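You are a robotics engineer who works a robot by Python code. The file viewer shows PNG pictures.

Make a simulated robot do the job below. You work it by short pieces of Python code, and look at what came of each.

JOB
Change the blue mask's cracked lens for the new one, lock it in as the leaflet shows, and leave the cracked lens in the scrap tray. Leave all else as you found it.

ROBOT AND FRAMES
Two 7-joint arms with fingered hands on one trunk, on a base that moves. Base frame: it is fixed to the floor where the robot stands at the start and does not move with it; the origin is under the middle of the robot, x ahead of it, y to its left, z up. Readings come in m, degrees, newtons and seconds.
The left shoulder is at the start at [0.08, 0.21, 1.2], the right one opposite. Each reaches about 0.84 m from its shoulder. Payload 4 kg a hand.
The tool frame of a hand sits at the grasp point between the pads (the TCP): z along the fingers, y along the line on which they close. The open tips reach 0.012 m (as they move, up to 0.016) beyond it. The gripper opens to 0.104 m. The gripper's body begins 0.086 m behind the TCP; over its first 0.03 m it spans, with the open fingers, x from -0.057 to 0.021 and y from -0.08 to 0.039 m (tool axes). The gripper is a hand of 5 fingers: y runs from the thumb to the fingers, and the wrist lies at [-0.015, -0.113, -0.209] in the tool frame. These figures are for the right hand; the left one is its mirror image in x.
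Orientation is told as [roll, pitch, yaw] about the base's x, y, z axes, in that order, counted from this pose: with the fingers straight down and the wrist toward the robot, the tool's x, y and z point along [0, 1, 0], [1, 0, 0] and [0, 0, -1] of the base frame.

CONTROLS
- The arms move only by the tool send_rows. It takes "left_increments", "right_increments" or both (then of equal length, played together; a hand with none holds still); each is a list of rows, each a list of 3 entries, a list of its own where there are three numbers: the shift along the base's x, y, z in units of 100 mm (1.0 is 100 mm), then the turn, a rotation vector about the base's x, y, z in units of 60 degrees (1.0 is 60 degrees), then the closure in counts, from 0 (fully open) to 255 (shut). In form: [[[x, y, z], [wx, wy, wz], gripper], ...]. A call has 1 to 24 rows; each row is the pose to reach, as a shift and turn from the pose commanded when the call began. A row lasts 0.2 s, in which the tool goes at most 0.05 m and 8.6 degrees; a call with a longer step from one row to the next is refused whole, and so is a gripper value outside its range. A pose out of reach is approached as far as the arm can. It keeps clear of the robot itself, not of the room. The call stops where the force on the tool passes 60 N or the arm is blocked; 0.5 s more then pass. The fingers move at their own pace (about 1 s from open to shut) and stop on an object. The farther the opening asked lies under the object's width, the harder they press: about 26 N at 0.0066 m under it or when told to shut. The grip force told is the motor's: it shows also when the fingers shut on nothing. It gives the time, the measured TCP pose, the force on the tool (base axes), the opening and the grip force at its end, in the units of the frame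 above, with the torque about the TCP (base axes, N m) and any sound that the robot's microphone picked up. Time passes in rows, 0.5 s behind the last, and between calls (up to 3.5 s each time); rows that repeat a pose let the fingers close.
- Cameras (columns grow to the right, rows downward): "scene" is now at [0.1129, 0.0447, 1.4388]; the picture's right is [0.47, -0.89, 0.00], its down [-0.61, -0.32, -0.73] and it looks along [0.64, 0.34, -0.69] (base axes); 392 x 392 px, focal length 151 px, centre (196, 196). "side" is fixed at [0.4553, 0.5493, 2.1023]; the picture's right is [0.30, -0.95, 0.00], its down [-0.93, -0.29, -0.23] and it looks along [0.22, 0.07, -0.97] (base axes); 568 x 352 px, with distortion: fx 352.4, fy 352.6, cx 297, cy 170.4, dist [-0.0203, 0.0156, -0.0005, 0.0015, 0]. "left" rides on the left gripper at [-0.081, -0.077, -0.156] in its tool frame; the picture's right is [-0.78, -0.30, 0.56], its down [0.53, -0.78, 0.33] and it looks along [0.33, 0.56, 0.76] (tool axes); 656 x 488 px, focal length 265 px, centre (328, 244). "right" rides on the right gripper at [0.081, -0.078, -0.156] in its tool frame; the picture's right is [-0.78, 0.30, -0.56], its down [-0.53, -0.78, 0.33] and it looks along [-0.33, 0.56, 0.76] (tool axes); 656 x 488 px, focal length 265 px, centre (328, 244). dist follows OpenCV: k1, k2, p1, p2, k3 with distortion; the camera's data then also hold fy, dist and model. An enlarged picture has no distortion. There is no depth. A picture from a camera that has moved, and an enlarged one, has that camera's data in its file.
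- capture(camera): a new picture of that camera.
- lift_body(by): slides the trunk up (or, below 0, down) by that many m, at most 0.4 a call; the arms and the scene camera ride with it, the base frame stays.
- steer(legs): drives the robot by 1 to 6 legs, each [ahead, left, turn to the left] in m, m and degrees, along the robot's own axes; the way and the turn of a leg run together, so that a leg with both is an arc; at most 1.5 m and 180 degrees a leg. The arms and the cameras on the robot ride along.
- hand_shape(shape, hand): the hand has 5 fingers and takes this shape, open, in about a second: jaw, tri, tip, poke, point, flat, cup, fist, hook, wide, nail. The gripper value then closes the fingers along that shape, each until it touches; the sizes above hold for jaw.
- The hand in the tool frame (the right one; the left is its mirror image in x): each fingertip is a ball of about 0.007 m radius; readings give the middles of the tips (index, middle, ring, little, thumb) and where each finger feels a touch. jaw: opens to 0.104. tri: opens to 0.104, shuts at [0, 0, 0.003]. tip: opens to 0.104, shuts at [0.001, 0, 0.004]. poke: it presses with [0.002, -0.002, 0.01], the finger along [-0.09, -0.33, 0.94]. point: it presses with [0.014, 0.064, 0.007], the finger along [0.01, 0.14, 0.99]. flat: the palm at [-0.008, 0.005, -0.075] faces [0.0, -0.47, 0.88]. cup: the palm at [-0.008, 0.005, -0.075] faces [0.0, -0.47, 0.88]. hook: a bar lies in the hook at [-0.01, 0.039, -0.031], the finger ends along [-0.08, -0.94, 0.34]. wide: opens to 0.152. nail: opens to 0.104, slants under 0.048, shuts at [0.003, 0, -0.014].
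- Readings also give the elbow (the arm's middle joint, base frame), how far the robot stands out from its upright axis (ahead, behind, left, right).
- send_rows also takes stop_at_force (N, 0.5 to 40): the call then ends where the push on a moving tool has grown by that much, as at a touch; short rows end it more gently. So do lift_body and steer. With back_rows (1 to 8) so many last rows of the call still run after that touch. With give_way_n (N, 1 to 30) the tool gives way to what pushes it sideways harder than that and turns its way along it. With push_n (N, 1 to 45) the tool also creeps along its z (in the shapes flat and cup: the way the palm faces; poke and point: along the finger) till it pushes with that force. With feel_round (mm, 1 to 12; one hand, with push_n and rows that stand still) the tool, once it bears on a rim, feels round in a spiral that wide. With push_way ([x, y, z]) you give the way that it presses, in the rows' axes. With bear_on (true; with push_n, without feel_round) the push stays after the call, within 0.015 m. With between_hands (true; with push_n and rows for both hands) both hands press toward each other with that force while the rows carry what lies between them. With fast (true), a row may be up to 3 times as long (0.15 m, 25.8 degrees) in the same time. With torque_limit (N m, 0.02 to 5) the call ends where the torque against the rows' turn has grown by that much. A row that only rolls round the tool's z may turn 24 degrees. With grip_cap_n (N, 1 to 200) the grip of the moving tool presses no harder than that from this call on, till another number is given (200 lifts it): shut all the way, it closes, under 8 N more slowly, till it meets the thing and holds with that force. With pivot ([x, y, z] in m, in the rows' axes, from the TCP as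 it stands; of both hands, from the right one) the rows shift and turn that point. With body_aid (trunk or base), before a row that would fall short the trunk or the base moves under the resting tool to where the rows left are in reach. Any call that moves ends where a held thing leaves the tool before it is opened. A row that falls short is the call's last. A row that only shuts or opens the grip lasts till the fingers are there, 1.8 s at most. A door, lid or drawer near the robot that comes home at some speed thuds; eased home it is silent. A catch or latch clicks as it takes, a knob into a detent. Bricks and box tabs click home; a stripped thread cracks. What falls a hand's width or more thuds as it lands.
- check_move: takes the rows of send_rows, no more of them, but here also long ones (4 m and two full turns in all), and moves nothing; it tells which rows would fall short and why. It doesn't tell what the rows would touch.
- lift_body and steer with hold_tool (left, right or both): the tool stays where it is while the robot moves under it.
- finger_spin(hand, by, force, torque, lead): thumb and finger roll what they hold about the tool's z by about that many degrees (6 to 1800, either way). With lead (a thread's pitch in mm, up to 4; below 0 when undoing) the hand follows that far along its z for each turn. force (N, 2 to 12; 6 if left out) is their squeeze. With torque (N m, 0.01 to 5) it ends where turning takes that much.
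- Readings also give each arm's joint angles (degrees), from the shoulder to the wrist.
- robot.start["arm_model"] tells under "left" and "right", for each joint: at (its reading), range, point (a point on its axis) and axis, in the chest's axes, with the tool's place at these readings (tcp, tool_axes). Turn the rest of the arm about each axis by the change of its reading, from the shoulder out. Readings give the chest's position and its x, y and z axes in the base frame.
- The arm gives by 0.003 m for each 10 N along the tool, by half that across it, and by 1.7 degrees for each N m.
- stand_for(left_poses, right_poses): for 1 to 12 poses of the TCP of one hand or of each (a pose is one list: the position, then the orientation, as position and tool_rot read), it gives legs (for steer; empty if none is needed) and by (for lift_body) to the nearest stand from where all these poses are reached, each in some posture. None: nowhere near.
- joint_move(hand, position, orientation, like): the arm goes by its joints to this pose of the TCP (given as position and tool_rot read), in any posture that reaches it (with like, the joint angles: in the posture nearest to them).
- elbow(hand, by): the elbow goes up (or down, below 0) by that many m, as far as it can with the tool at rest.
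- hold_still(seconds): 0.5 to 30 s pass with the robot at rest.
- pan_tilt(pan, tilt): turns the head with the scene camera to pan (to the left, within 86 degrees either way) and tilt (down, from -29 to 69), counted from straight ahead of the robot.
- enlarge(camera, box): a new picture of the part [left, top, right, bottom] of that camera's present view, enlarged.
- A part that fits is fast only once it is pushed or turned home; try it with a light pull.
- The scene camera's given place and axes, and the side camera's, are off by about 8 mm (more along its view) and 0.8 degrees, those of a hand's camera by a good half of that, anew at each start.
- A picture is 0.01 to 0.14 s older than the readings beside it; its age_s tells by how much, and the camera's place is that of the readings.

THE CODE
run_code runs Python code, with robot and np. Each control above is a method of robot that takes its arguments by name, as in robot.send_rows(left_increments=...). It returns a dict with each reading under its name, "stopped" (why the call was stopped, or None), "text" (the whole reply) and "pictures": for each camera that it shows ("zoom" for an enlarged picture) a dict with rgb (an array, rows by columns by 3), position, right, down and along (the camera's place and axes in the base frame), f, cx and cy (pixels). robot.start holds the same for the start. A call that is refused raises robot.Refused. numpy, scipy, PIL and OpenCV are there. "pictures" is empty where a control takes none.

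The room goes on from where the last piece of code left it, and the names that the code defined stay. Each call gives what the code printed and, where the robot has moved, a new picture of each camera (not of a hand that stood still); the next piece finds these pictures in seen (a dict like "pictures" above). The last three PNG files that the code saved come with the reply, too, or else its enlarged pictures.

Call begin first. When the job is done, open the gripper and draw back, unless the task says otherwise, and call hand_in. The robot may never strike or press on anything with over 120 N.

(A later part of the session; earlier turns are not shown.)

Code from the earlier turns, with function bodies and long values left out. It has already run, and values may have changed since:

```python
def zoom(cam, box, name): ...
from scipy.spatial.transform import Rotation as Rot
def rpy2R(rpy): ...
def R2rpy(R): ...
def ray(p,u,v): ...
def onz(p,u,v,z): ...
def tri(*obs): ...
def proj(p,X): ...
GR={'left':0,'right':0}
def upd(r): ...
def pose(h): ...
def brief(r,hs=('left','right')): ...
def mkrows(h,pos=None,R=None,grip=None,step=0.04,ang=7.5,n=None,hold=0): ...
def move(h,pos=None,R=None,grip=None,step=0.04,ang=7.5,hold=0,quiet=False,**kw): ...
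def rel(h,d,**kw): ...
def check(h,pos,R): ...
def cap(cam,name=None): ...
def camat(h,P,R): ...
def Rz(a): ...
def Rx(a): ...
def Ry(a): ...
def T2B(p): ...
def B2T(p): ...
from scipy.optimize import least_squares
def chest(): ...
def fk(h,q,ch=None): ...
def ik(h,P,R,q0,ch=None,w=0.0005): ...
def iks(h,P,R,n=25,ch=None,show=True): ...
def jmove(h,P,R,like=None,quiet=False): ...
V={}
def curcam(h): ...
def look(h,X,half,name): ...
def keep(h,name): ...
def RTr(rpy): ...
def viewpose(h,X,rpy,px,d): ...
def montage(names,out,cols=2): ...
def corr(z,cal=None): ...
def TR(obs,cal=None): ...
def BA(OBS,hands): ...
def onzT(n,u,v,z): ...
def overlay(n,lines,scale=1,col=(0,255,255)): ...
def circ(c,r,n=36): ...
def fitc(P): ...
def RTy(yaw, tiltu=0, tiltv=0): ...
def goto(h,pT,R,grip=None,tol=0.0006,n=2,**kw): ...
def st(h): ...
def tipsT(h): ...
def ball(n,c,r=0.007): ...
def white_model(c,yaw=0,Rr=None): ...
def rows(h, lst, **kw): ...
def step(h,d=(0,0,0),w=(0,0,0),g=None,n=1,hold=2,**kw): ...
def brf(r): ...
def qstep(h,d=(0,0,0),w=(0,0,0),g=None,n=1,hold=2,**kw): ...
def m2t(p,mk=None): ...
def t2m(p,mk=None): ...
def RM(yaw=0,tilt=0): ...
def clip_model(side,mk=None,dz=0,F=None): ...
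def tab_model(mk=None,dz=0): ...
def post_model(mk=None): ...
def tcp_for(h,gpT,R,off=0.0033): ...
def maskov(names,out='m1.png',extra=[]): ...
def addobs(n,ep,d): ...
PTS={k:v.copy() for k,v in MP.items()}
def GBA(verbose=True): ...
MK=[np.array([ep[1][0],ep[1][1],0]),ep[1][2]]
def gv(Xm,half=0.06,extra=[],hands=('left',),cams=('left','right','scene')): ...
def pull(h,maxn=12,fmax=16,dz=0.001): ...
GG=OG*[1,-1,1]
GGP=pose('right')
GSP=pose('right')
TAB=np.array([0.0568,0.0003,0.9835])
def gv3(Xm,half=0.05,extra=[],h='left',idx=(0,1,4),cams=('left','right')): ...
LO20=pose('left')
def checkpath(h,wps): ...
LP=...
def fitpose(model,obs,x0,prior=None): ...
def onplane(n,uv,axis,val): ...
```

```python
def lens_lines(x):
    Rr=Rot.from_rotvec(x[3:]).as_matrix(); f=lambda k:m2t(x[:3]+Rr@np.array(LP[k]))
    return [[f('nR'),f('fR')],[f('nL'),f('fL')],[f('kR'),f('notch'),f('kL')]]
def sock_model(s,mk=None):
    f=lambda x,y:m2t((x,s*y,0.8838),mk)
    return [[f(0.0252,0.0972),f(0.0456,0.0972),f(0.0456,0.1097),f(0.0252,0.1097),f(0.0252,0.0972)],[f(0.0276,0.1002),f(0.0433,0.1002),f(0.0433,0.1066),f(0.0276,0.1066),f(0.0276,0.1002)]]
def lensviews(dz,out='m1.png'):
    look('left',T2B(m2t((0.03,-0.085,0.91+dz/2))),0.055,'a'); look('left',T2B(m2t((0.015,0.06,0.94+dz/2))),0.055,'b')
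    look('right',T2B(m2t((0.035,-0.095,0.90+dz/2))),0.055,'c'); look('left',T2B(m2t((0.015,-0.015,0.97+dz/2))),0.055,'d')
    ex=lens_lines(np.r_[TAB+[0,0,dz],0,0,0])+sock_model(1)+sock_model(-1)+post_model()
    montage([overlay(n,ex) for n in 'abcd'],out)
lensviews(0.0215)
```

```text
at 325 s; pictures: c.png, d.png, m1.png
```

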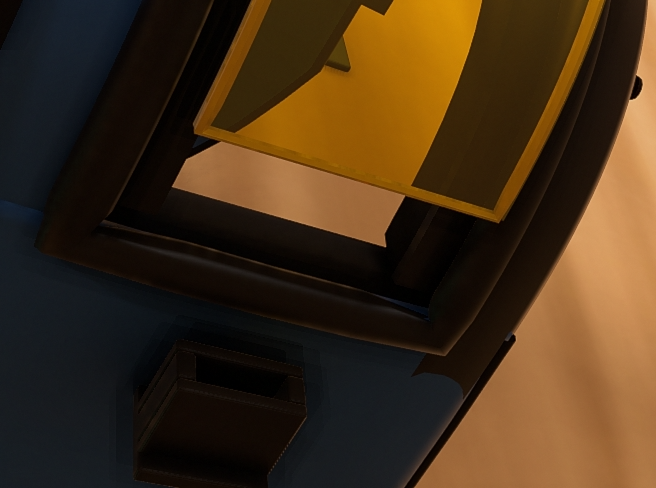

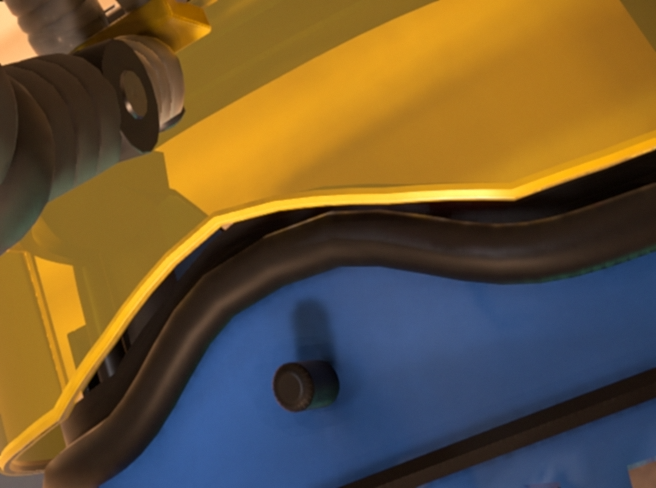

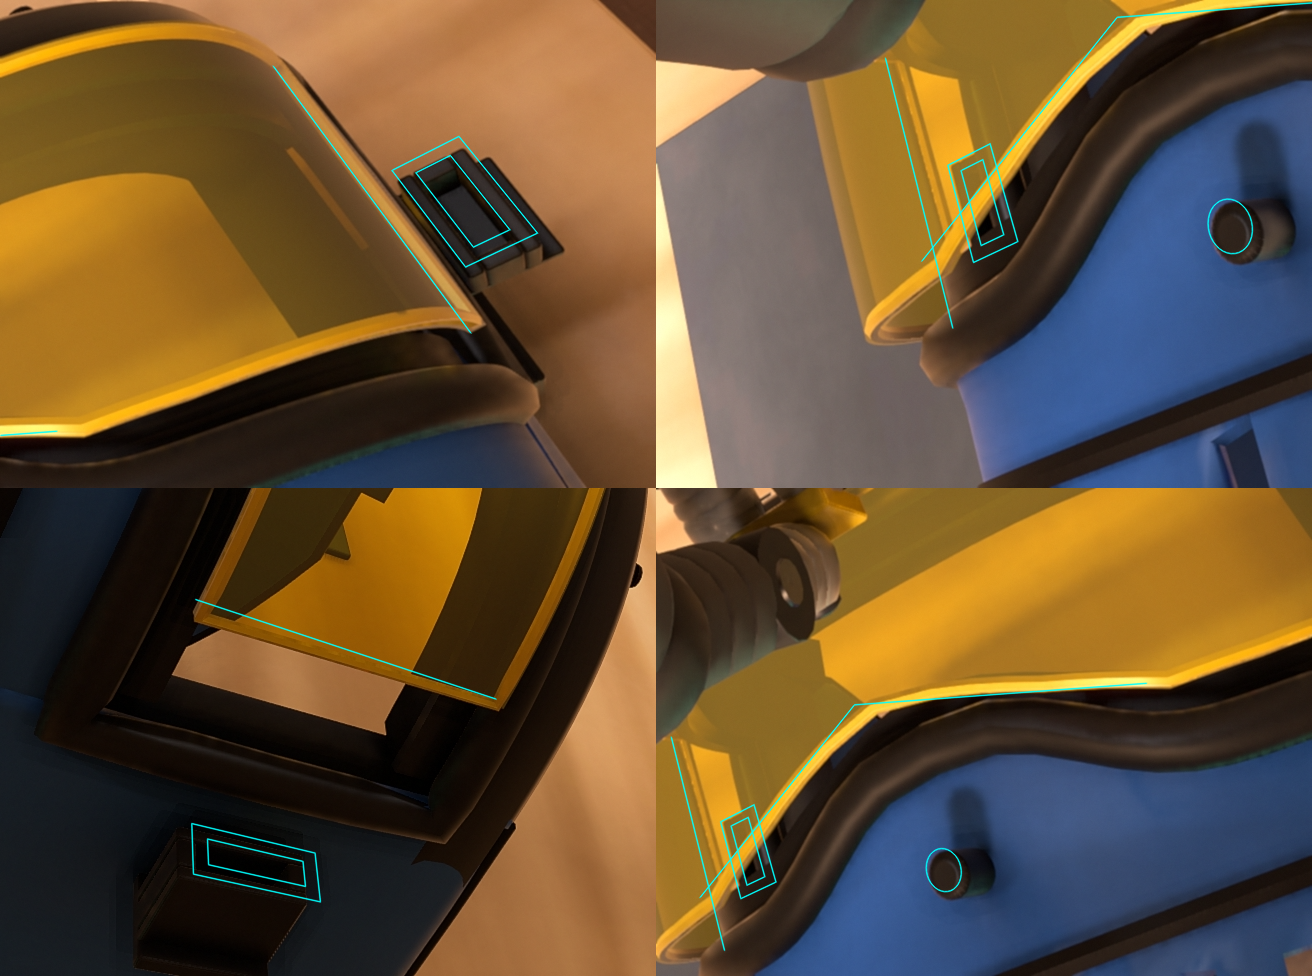

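```python
MPT=dict(post=(0,0,0.9822))
for s,nm in ((1,'L'),(-1,'R')):
    MPT.update({nm+'in':(0.0252,s*0.0972,0.8838),nm+'if':(0.0456,s*0.0972,0.8838),nm+'of':(0.0456,s*0.1097,0.8838),nm+'on':(0.0252,s*0.1097,0.8838)})
def fitmask(obs,setit=True):
    global MK
    def res(x):
        out=[]
        for n,d in obs.items():
            z=corr(V[n])
            for k,uv in d.items():
                o,dd=ray(z,*uv); q=T2B(m2t(MPT[k] if k in MPT else PTS[k],[np.array([x[0],x[1],0]),x[2]*100]))-o; out+=list(q-dd*(dd@q))
        return np.array(out)*1000
    s=least_squares(res,[MK[0][0],MK[0][1],MK[1]/100],x_scale=0.01)
    print('mask',s.x*[1,1,100],np.linalg.norm(s.fun.reshape(-1,3),axis=1).round(1))
    if setit: MK=[np.array([s.x[0],s.x[1],0]),s.x[2]*100]
fitmask({'a':dict(Rif=(398,177),Rof=(463,149),Ron=(543,246),Rin=(472,276)),'c':dict(Rin=(176,340),Rif=(302,368),Rof=(307,410),Ron=(178,390)),'d':dict(post=(291,386)),'ln20_r':dict(post=(248,57))})
xn=fitpose(LP,{'a':dict(nR=(484,323),kR=(86,434)),'c':dict(nR=(193,131),fR=(500,222)),'d':dict(notch=(220,222),kR=(517,197),kL=(62,415)),'ln20_r':dict(notch=(345,88),tfr=(459,110),kR=(305,116)),'ln20_l':dict(tfr=(227,171))},TAB+[0,0,0.02])
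montage([overlay(n,lens_lines(xn)+sock_model(1)+sock_model(-1)+post_model()) for n in 'abcd'],'m1.png')
```

```text
mask [ 0.7076 -0.0447 -3.4255] [0.4 1.1 0.8 0.2 1.3 0.9 0.3 1.1 0.7 0.7]
pos(m frame) [ 0.056  -0.002   1.0051] rot deg [ 0.05 -1.78  0.49] res [0.3 0.1 0.6 0.6 0.5 0.3 0.2 1.9 1.3 1.2 0.6]
at 325 s; pictures: m1.png
```

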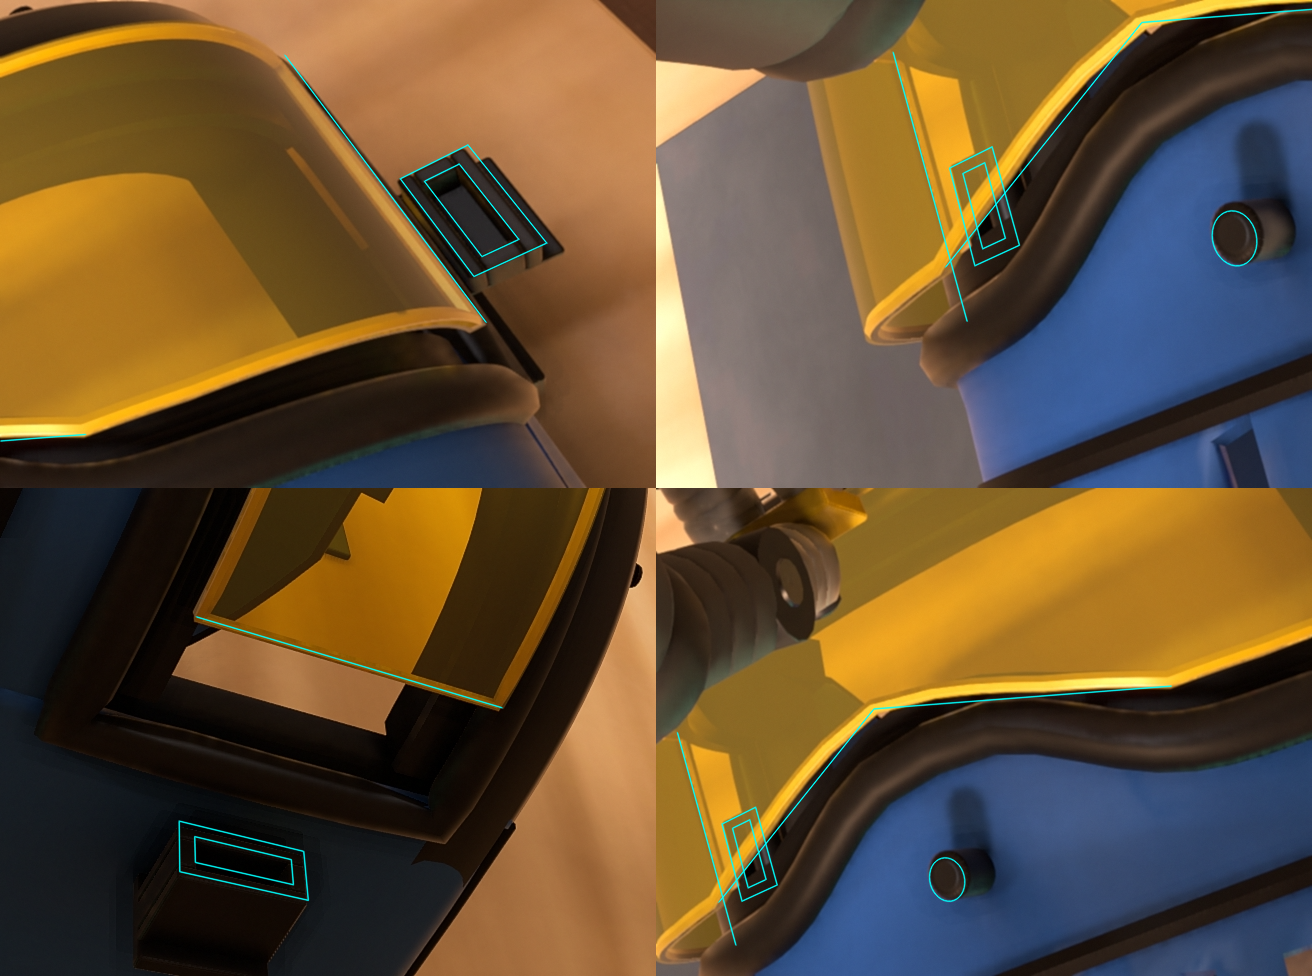

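```python
r=qstep('left',(0.0006,0.002,0),w=(0,1.8,-0.6),n=2,hold=1)
r=qstep('left',(0,0,-0.012),n=6,hold=2,stop_at_force=1.8)
lensviews(0.0095)
```

```text
L [ 0.7659 -0.0462  1.0045] [ 0.3 -0.2 -1. ] 0.0009 9.7 | R [ 0.7791 -0.2684  0.9862] [ 0.2 -0.3 -0.1] 0.0145 22.1 | None {}
  L [ 0.7655 -0.047   0.992 ] [0.5 0.1 0. ] 0.0009 10.3 | R [ 0.7791 -0.2684  0.9861] [ 0.   0.1 -0. ] 0.0145 22.4 | None {}
at 327 s; pictures: scene, left, side, c.png, d.png, m1.png
```

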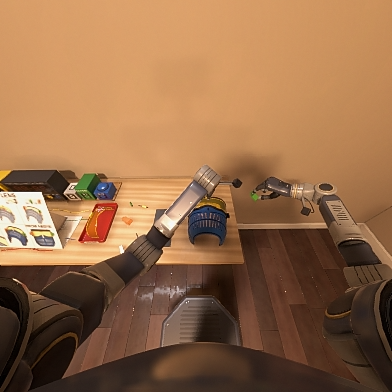

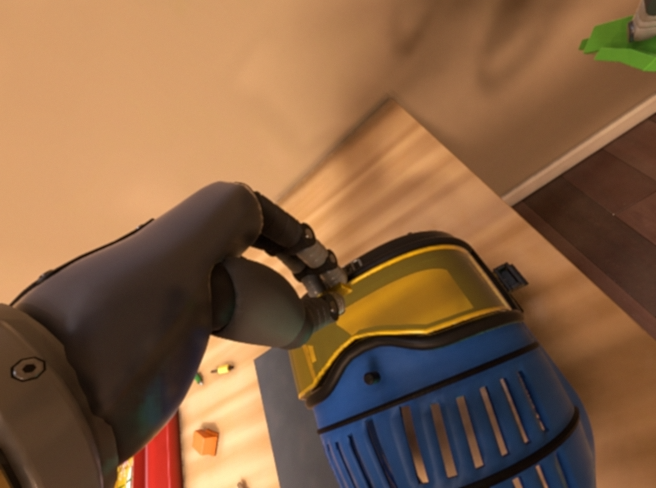

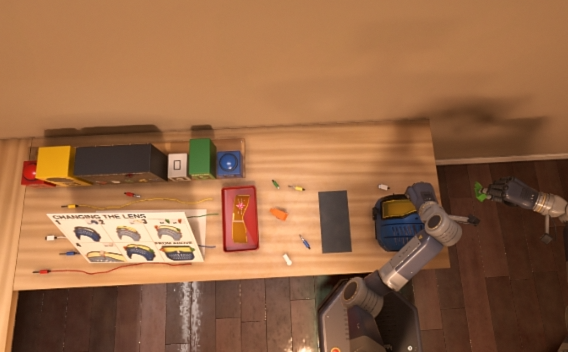

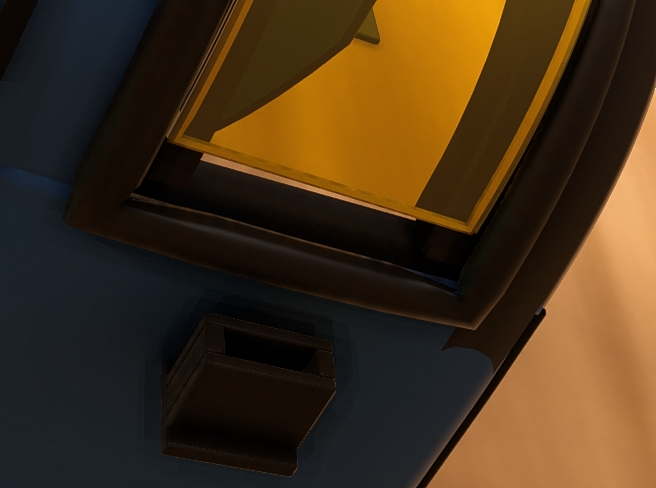

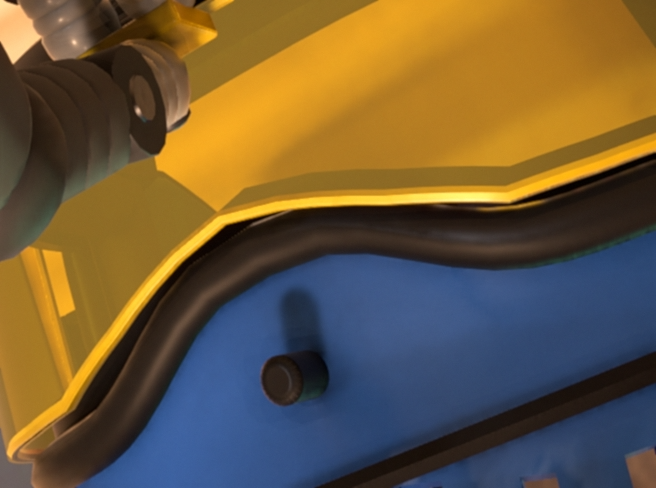

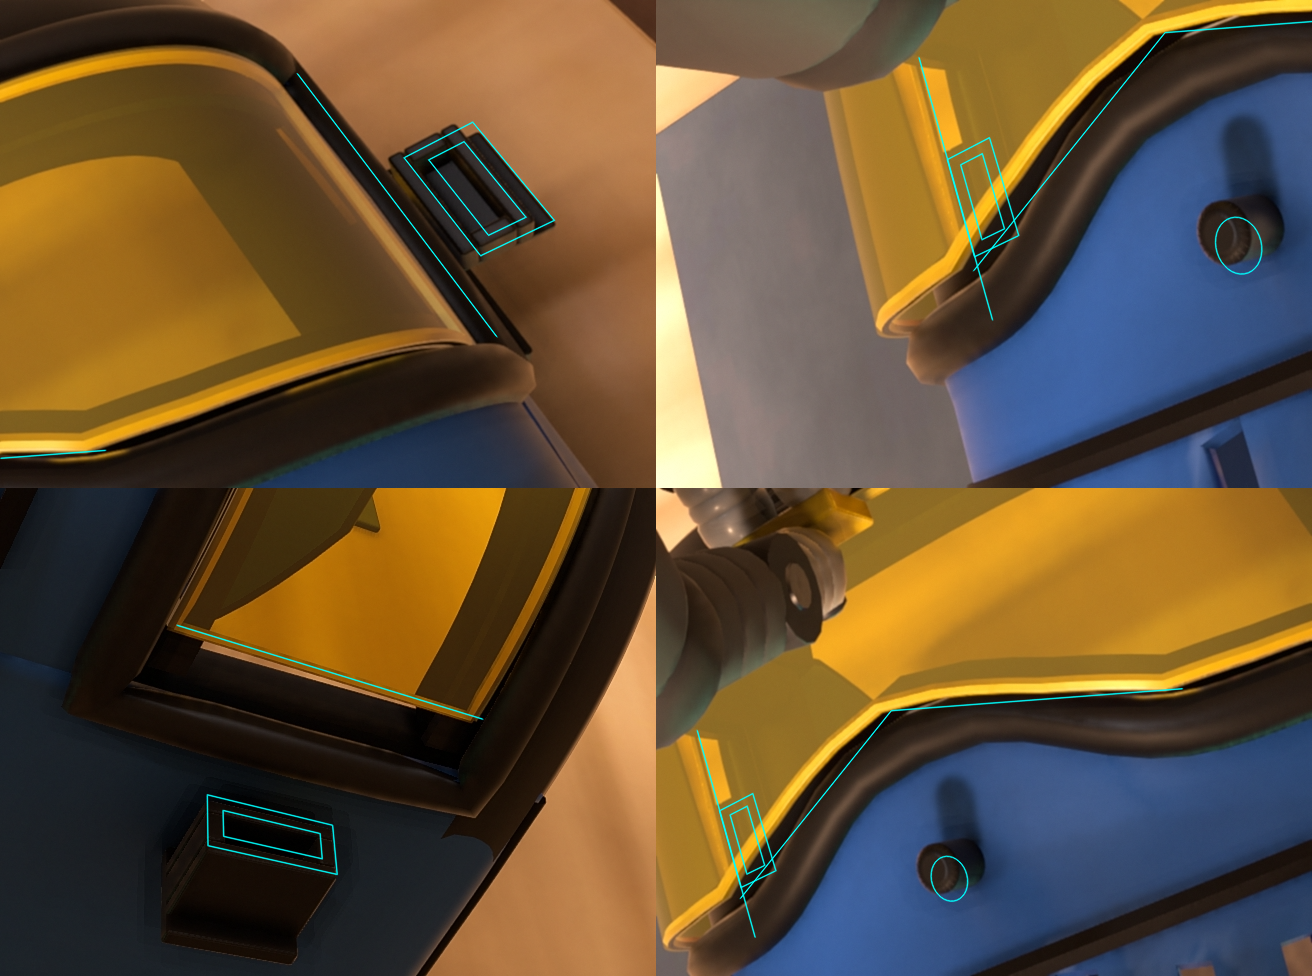

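```python
r=qstep('left',(0.0003,0,-0.011),n=11,hold=0,stop_at_force=2)
r=qstep('left',hold=3); print(r['left_touch'])
lensviews(0.0)
```

```text
L [ 0.7675 -0.0447  0.9852] [ 0.3  0.2 -0.9] 0.0001 9.8 | R [ 0.7791 -0.2683  0.9861] [-0.4  0.6  0.2] 0.0145 21.8 | stopped in row 10 (left hand): the force on the tool changed by as much as was asked; the commanded pose now lies on the row's line, as far along as the tool got {}
  L [ 0.7673 -0.0469  0.9857] [ 0.8 -0.8  0.1] 0.0001 9.8 | R [ 0.7791 -0.2685  0.9861] [ 0.2 -0.1 -0.2] 0.0145 22.3 | None {}
[[-0.0088, 0.0023, 0.005], [0.0097, 0.0012, 0.0041], None, None, [-0.0015, -0.0038, 0.0027]]
at 331 s; pictures: scene, left, side, c.png, d.png, m1.png
```

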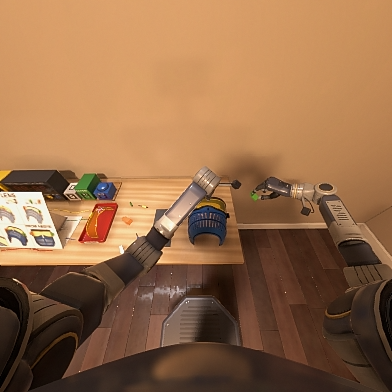

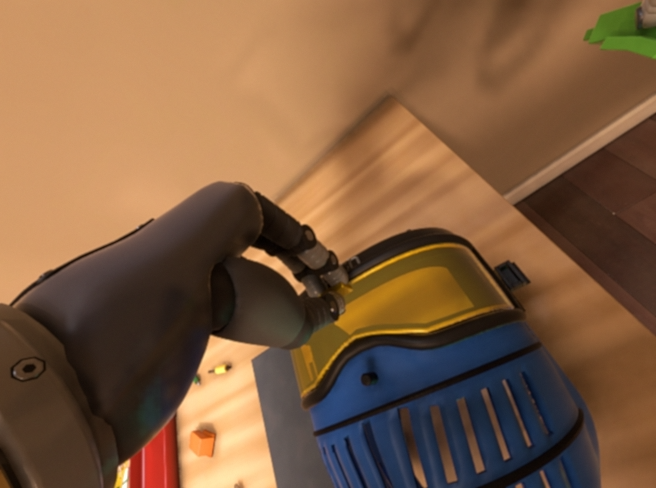

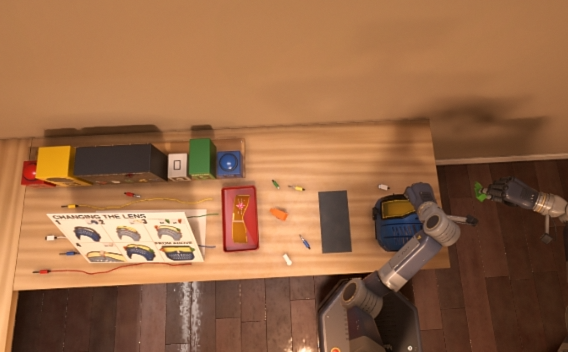

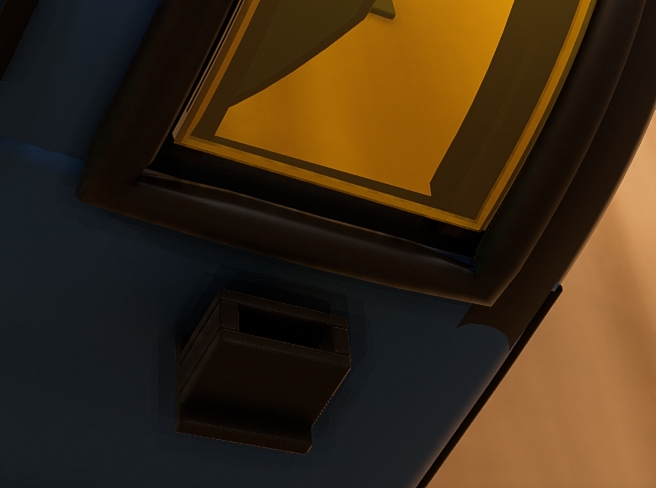

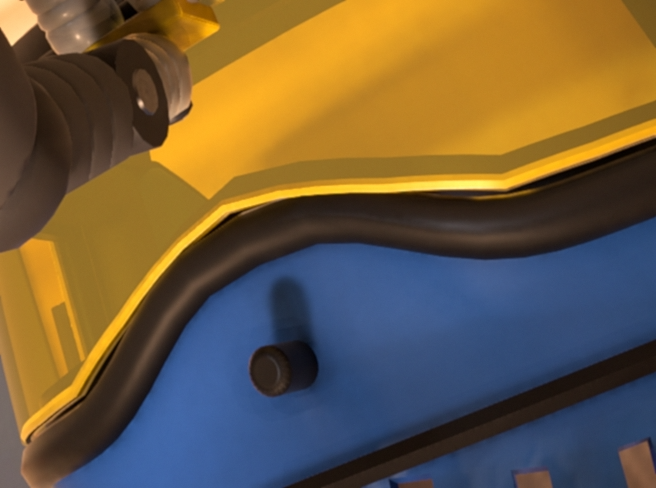

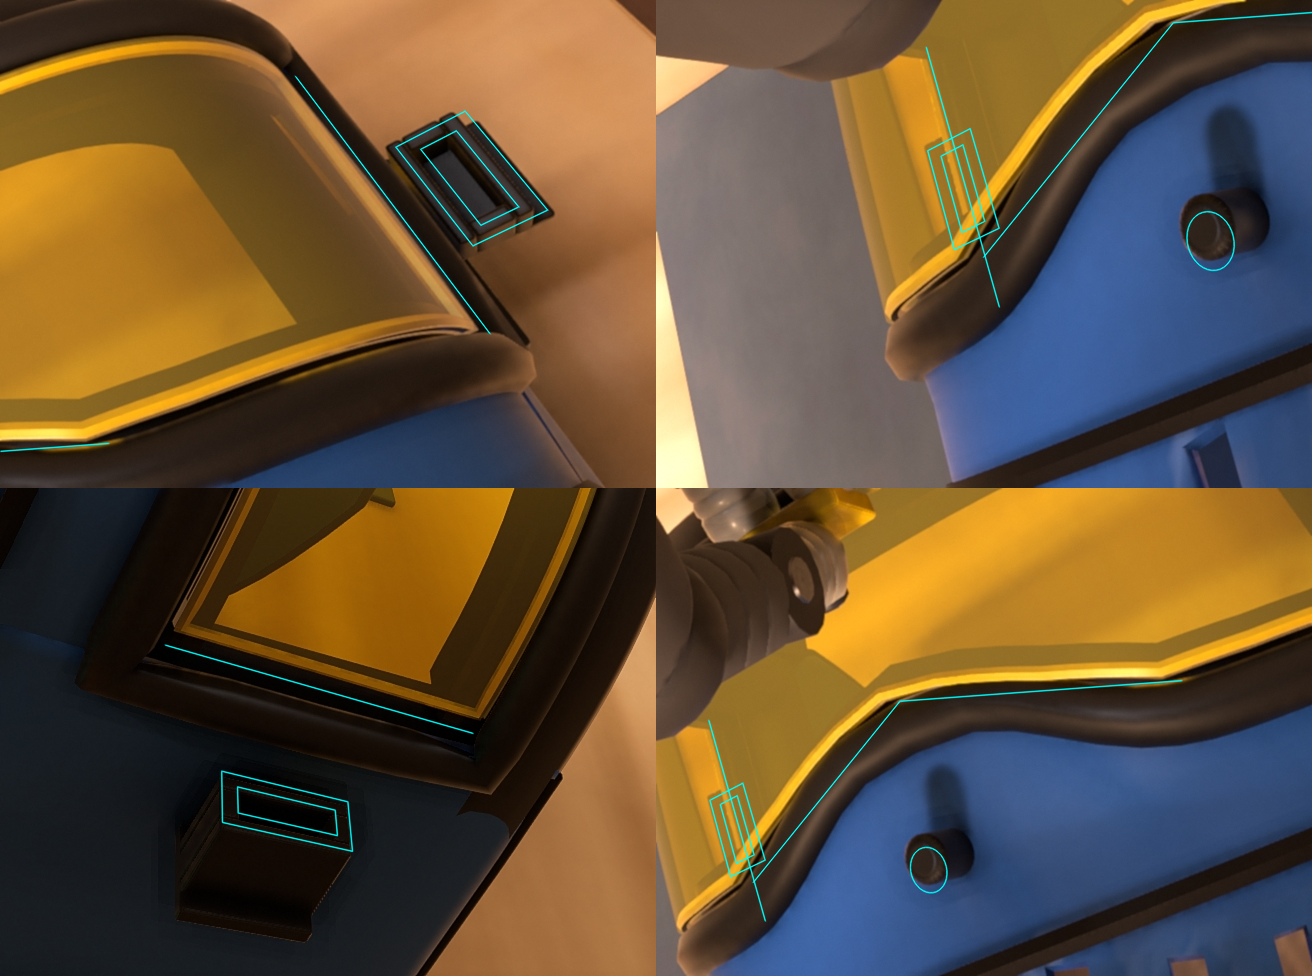

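```python
for i in range(4):
    r=qstep('left',(0,0,-0.0008),hold=3)
    if r['left_mean force'][2]>1.5: break
print(r['left_touch'])
look('right',T2B(m2t((0.035,-0.095,0.90))),0.055,'e')
r=rows('left',[((0,0,0),(0,0,0),g) for g in (248,240,232,224,215,205,205)])
r=qstep('left',(0,0,0.012),n=3,hold=1)
lensviews(0.0)
```

```text
L [ 0.767  -0.0471  0.9856] [ 2.6 -0.1  1.6] 0.0001 10.6 | R [ 0.7792 -0.2684  0.9861] [-0.   0.1 -0.1] 0.0144 22.1 | None {}
[[-0.0093, 0.0027, 0.0055], [0.0098, 0.0001, 0.0042], None, None, [-0.0013, -0.0032, 0.0037]]
left T [ 0.7652 -0.0446  0.9842] rpyT [ 1.   2.  -3.5] F [ 0.6 -0.   0.9] Tq [-0.01 -0.04 -0.01] open 0.0202 gf 0.0 stop None q [-14.8, 41.6, -29.5, 78.3, -2.7, -88.0, 37.9]
   + right_touch : [[0.0018, 0.0123, 0.0033], None, None, None, [0.0022, -0.0137, 0.0032]]
  L [ 0.7648 -0.045   0.9965] [-0.9  0.  -0.2] 0.0202 0.0 | R [ 0.779  -0.2684  0.9862] [-0.2 -0.7 -0.2] 0.0145 21.1 | None {}
at 336 s; pictures: scene, left, side, c.png, d.png, m1.png
```

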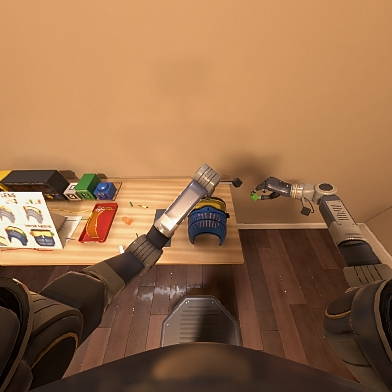

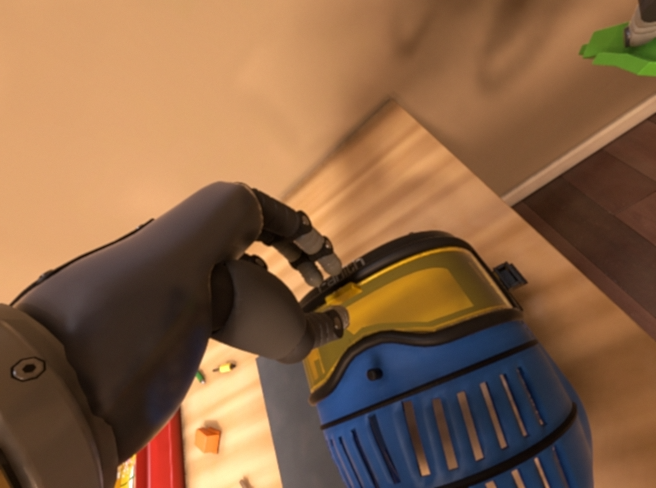

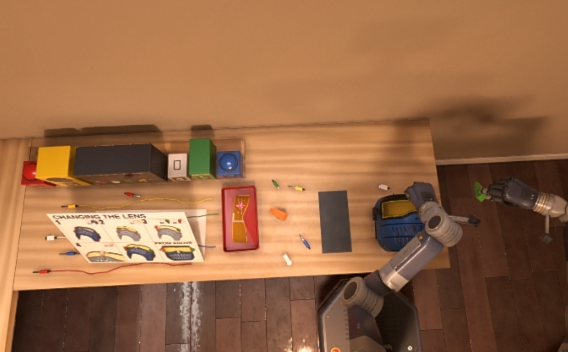

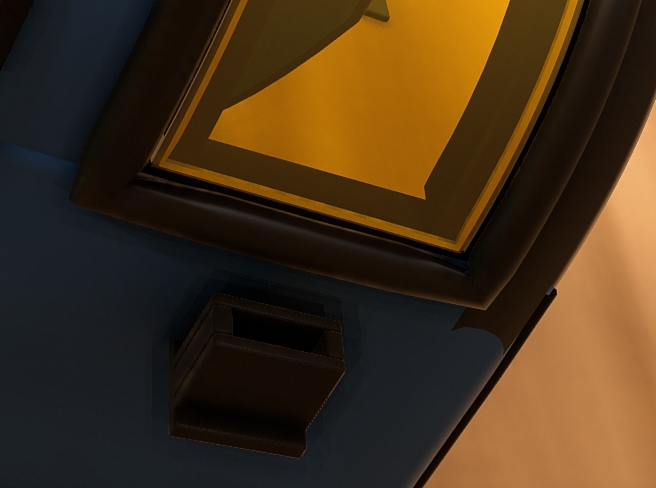

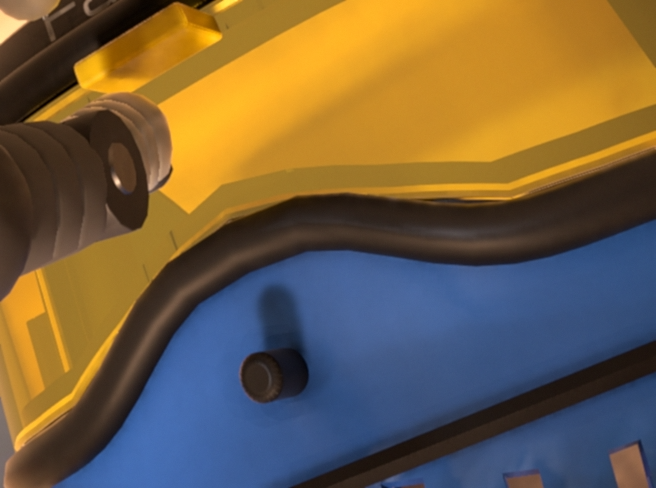

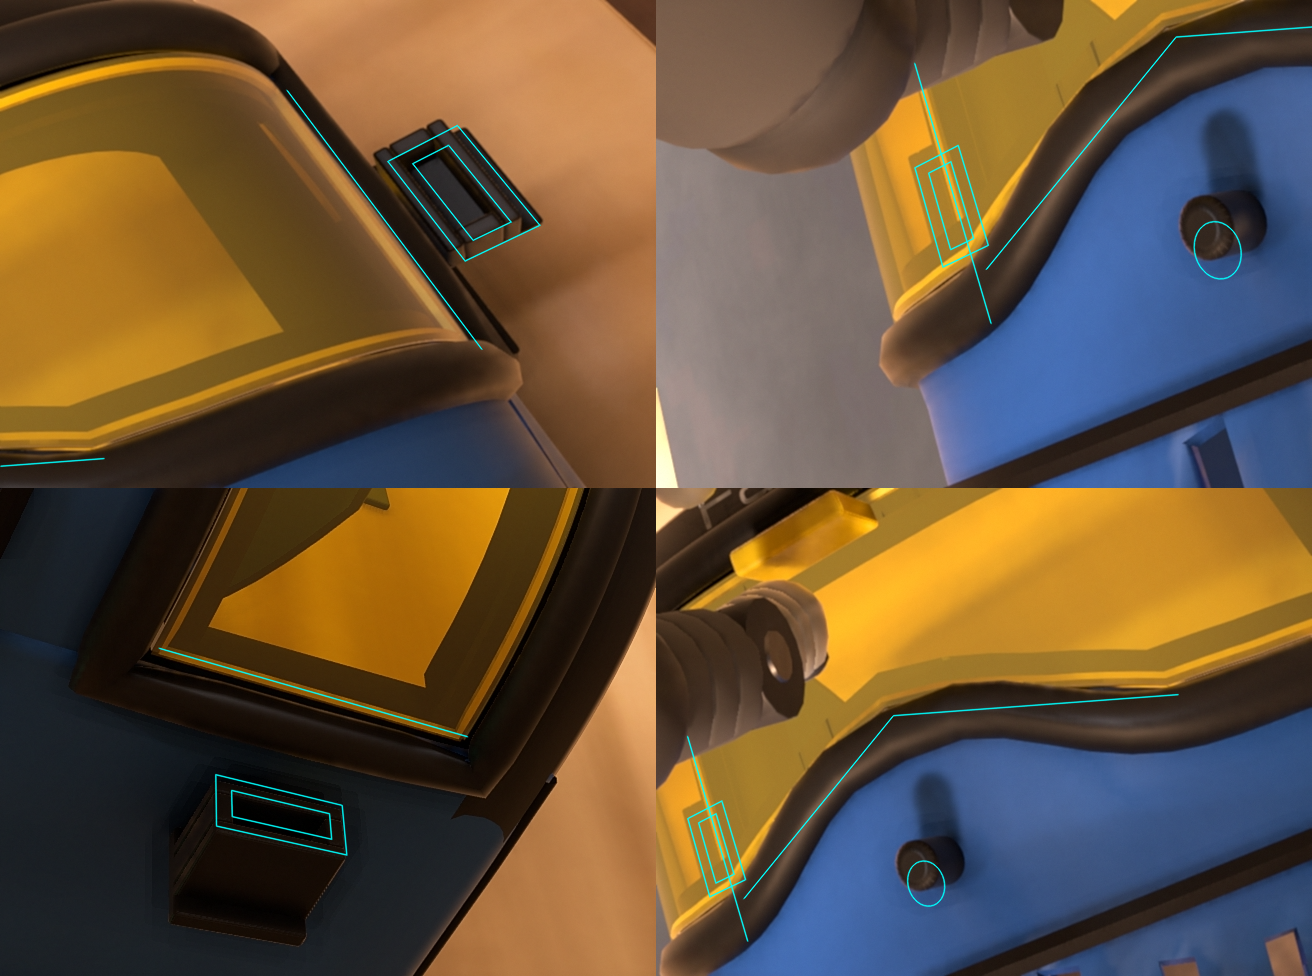

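```python
r=qstep('left',(0,0,0.04),n=3,hold=0)
r=goto('left',(0.75,0.12,1.04),RTy(-25),n=0)
r=goto('left',(0.76,0.17,0.97),RTy(-50),n=0)
look('left',T2B(m2t((0.035,0.104,0.895))),0.05,'sk3'); look('left',T2B(m2t((0.035,0.03,0.95))),0.09,'a')
look('right',T2B(m2t((0.035,-0.01,0.975))),0.05,'b')
montage(['sk2','sk3','a',overlay('b',tab_model()+post_model())],'m1.png')
```

```text
L [ 0.7652 -0.0447  1.0371] [-0.6 -0.3 -0.6] 0.0202 0.1 | R [ 0.779  -0.2684  0.9862] [ 0.1  0.3 -0.4] 0.0144 22.4 | None {}
left T [0.7515 0.1195 1.0411] rpyT [ -0.3   0.  -25.7] F [0.1 0.2 0.3] Tq [ 0.01 -0.   -0.01] open 0.0202 gf 0.0 stop None q [11.1, 34.9, -20.2, 99.4, 21.2, -94.9, -7.1]
   + right_touch : [[0.0021, 0.0129, 0.0036], None, None, None, [0.0026, -0.0145, 0.0037]]
left T [0.7586 0.1709 0.968 ] rpyT [  0.    0.  -49.5] F [-0.6  0.2 -0.3] Tq [ 0.02 -0.02  0.  ] open 0.0202 gf 0.1 stop None q [21.1, 32.4, -18.4, 84.9, 38.4, -89.7, -43.9]
   + right_touch : [[0.0024, 0.0116, 0.0039], None, None, None, [0.0017, -0.0138, 0.0038]]
at 340 s; pictures: scene, left, side, a.png, b.png, m1.png
```

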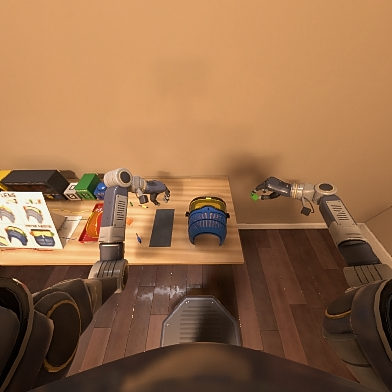

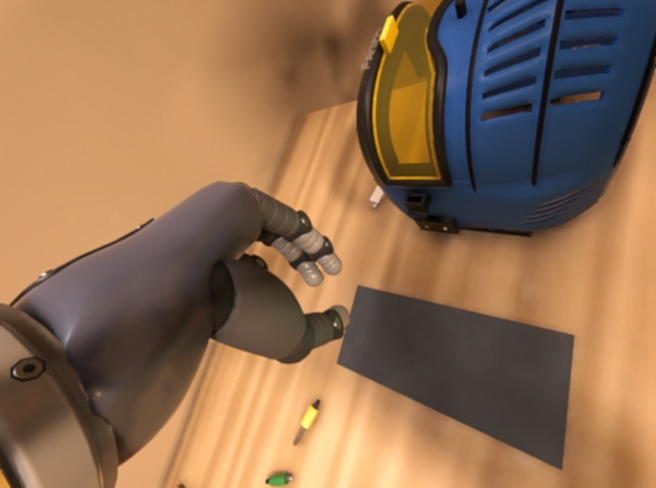

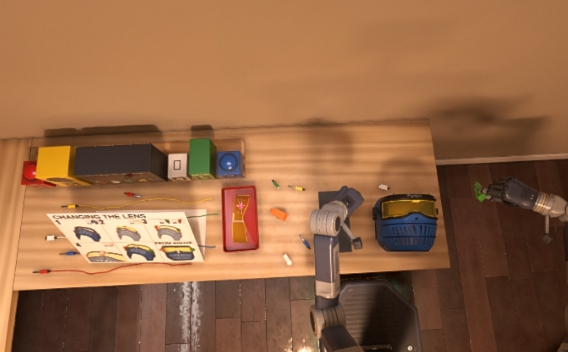

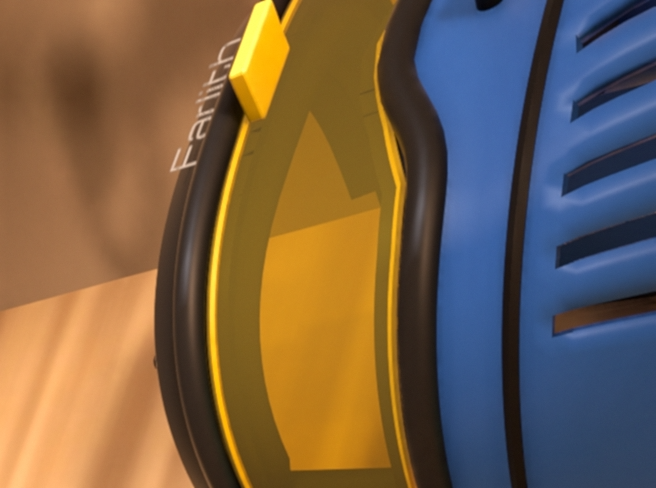

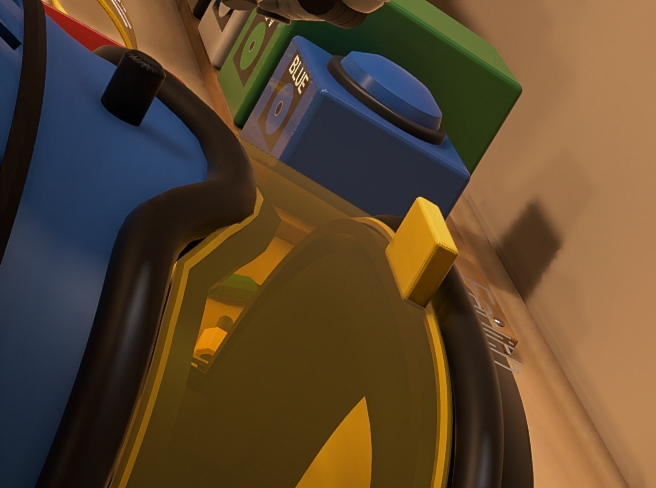

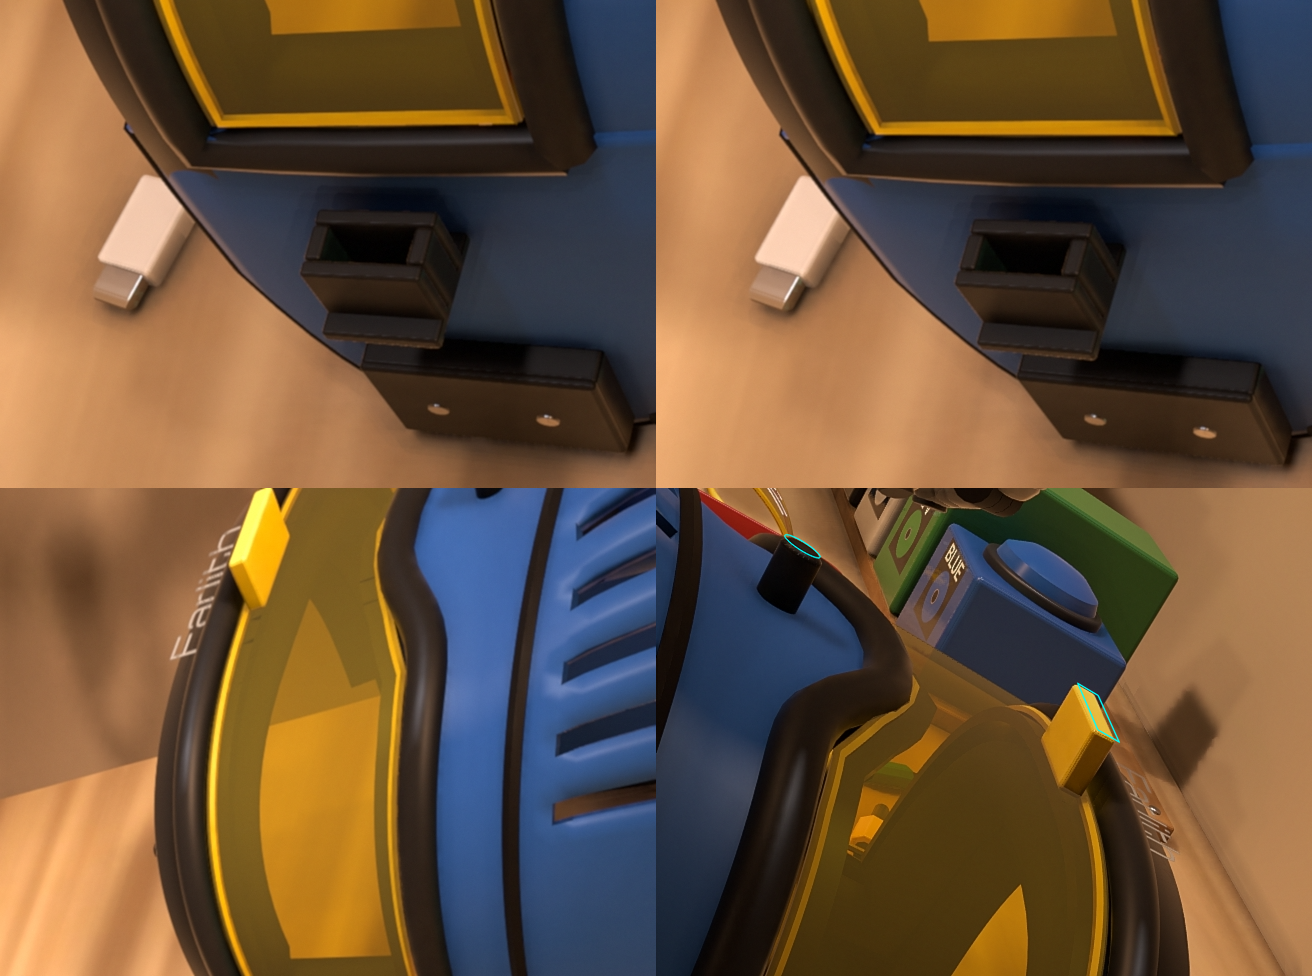

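```python
r=goto('left',(0.68,0.12,1.05),RTr((0,-25,-10)),n=0)
r=upd(robot.hand_shape(shape='poke',hand='left')); GR['left']=0
hp=m2t((-0.008,-0.022,1.005))
r=goto('right',(0.75,-0.28,1.01),RM(0,30),n=0,step=0.03,ang=5)
RG=RM(0,50); pG=tcp_for('right',m2t(GG+[0,0,0.002]),RG); print(pG,B2T(GGP[0]),B2T(GSP[0]))
r=goto('right',pG+[0,-0.03,0.05],RG,n=0,step=0.02,ang=5)
r=goto('left',hp+[-0.015,0.03,0.03],RTr((0,-35,-8)),n=0)
r=goto('left',hp+[0,-0.012,0],RTr((0,-35,-8)),n=0,step=0.01,stop_at_force=3)
r=goto('right',pG+[0,0,0.03],RG,n=0,step=0.008,stop_at_force=2.5)
look('left',T2B(m2t((0.035,-0.104,0.905))),0.055,'gi_l'); look('right',T2B(m2t((0.035,-0.104,0.935))),0.055,'gi_r')
montage(['gs_l','gs_r','gi_l','gi_r'],'m1.png')
```

```text
left T [0.6814 0.1172 1.0513] rpyT [  0.1 -24.6 -10.1] F [0.1 0.7 0.3] Tq [ 0.   -0.02  0.  ] open 0.0202 gf 0.0 stop None q [10.8, -1.0, -23.2, 128.5, -2.4, -65.8, 1.6]
   + right_touch : [[0.0019, 0.012, 0.0038], None, None, None, [0.0012, -0.0138, 0.0023]]
right T [ 0.7486 -0.2802  1.0105] rpyT [30.1 -0.1 -3.5] F [ 0.   0.4 -1.4] Tq [ 0.   -0.02 -0.01] open 0.0144 gf 21.9 stop None q [77.1, 65.6, -89.4, 91.6, 81.3, -47.0, 21.9]
   + right_touch : [[0.0018, 0.0125, 0.0036], None, None, None, [0.0022, -0.0142, 0.0033]]
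[ 0.7367 -0.1526  0.9251] [ 0.7386 -0.1538  0.922 ] [ 0.7388 -0.153   0.952 ]
right T [ 0.7361 -0.1809  0.9771] rpyT [50.1  0.1 -3.3] F [-0.9 -0.4  0.4] Tq [ 0.04  0.03 -0.02] open 0.0144 gf 22.2 stop None q [78.5, 48.9, -93.8, 91.4, 87.4, -38.5, 16.7]
   + right_touch : [[0.0025, 0.0119, 0.0035], None, None, None, [0.0019, -0.0141, 0.0031]]
left T [ 0.6799 -0.0347  1.0346] rpyT [  0.1 -35.1  -7.9] F [ 0.3 -0.9 -0.5] Tq [ 0.02  0.02 -0.02] open 0.0 gf 0.2 stop None q [-9.6, 5.5, -42.1, 111.6, -46.1, -61.9, 46.6]
   + right_touch : [[0.0027, 0.0118, 0.004], None, None, None, [0.0012, -0.0147, 0.0032]]
left T [ 0.7009 -0.0783  1.0042] rpyT [  0.1 -35.1  -7.9] F [ 0.2 -0.5 -0.1] Tq [0.   0.03 0.04] open 0.0 gf 0.1 stop None q [-12.1, 13.3, -46.2, 99.1, -48.0, -62.9, 57.9]
   + right_touch : [[0.0021, 0.0123, 0.0039], None, None, None, [0.0001, -0.0136, 0.0016]]
right T [ 0.7366 -0.1551  0.9539] rpyT [50.1  0.1 -3.3] F [ 0.1  0.1 -0.1] Tq [ 0.03 -0.02 -0.01] open 0.0144 gf 21.7 stop None q [76.1, 46.3, -96.7, 90.4, 83.1, -34.2, 18.9]
   + right_touch : [[0.001, 0.0121, 0.0046], None, None, None, [0.0015, -0.0145, 0.003]]
at 355 s; pictures: scene, right, left, side, gi_l.png, gi_r.png, m1.png
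```

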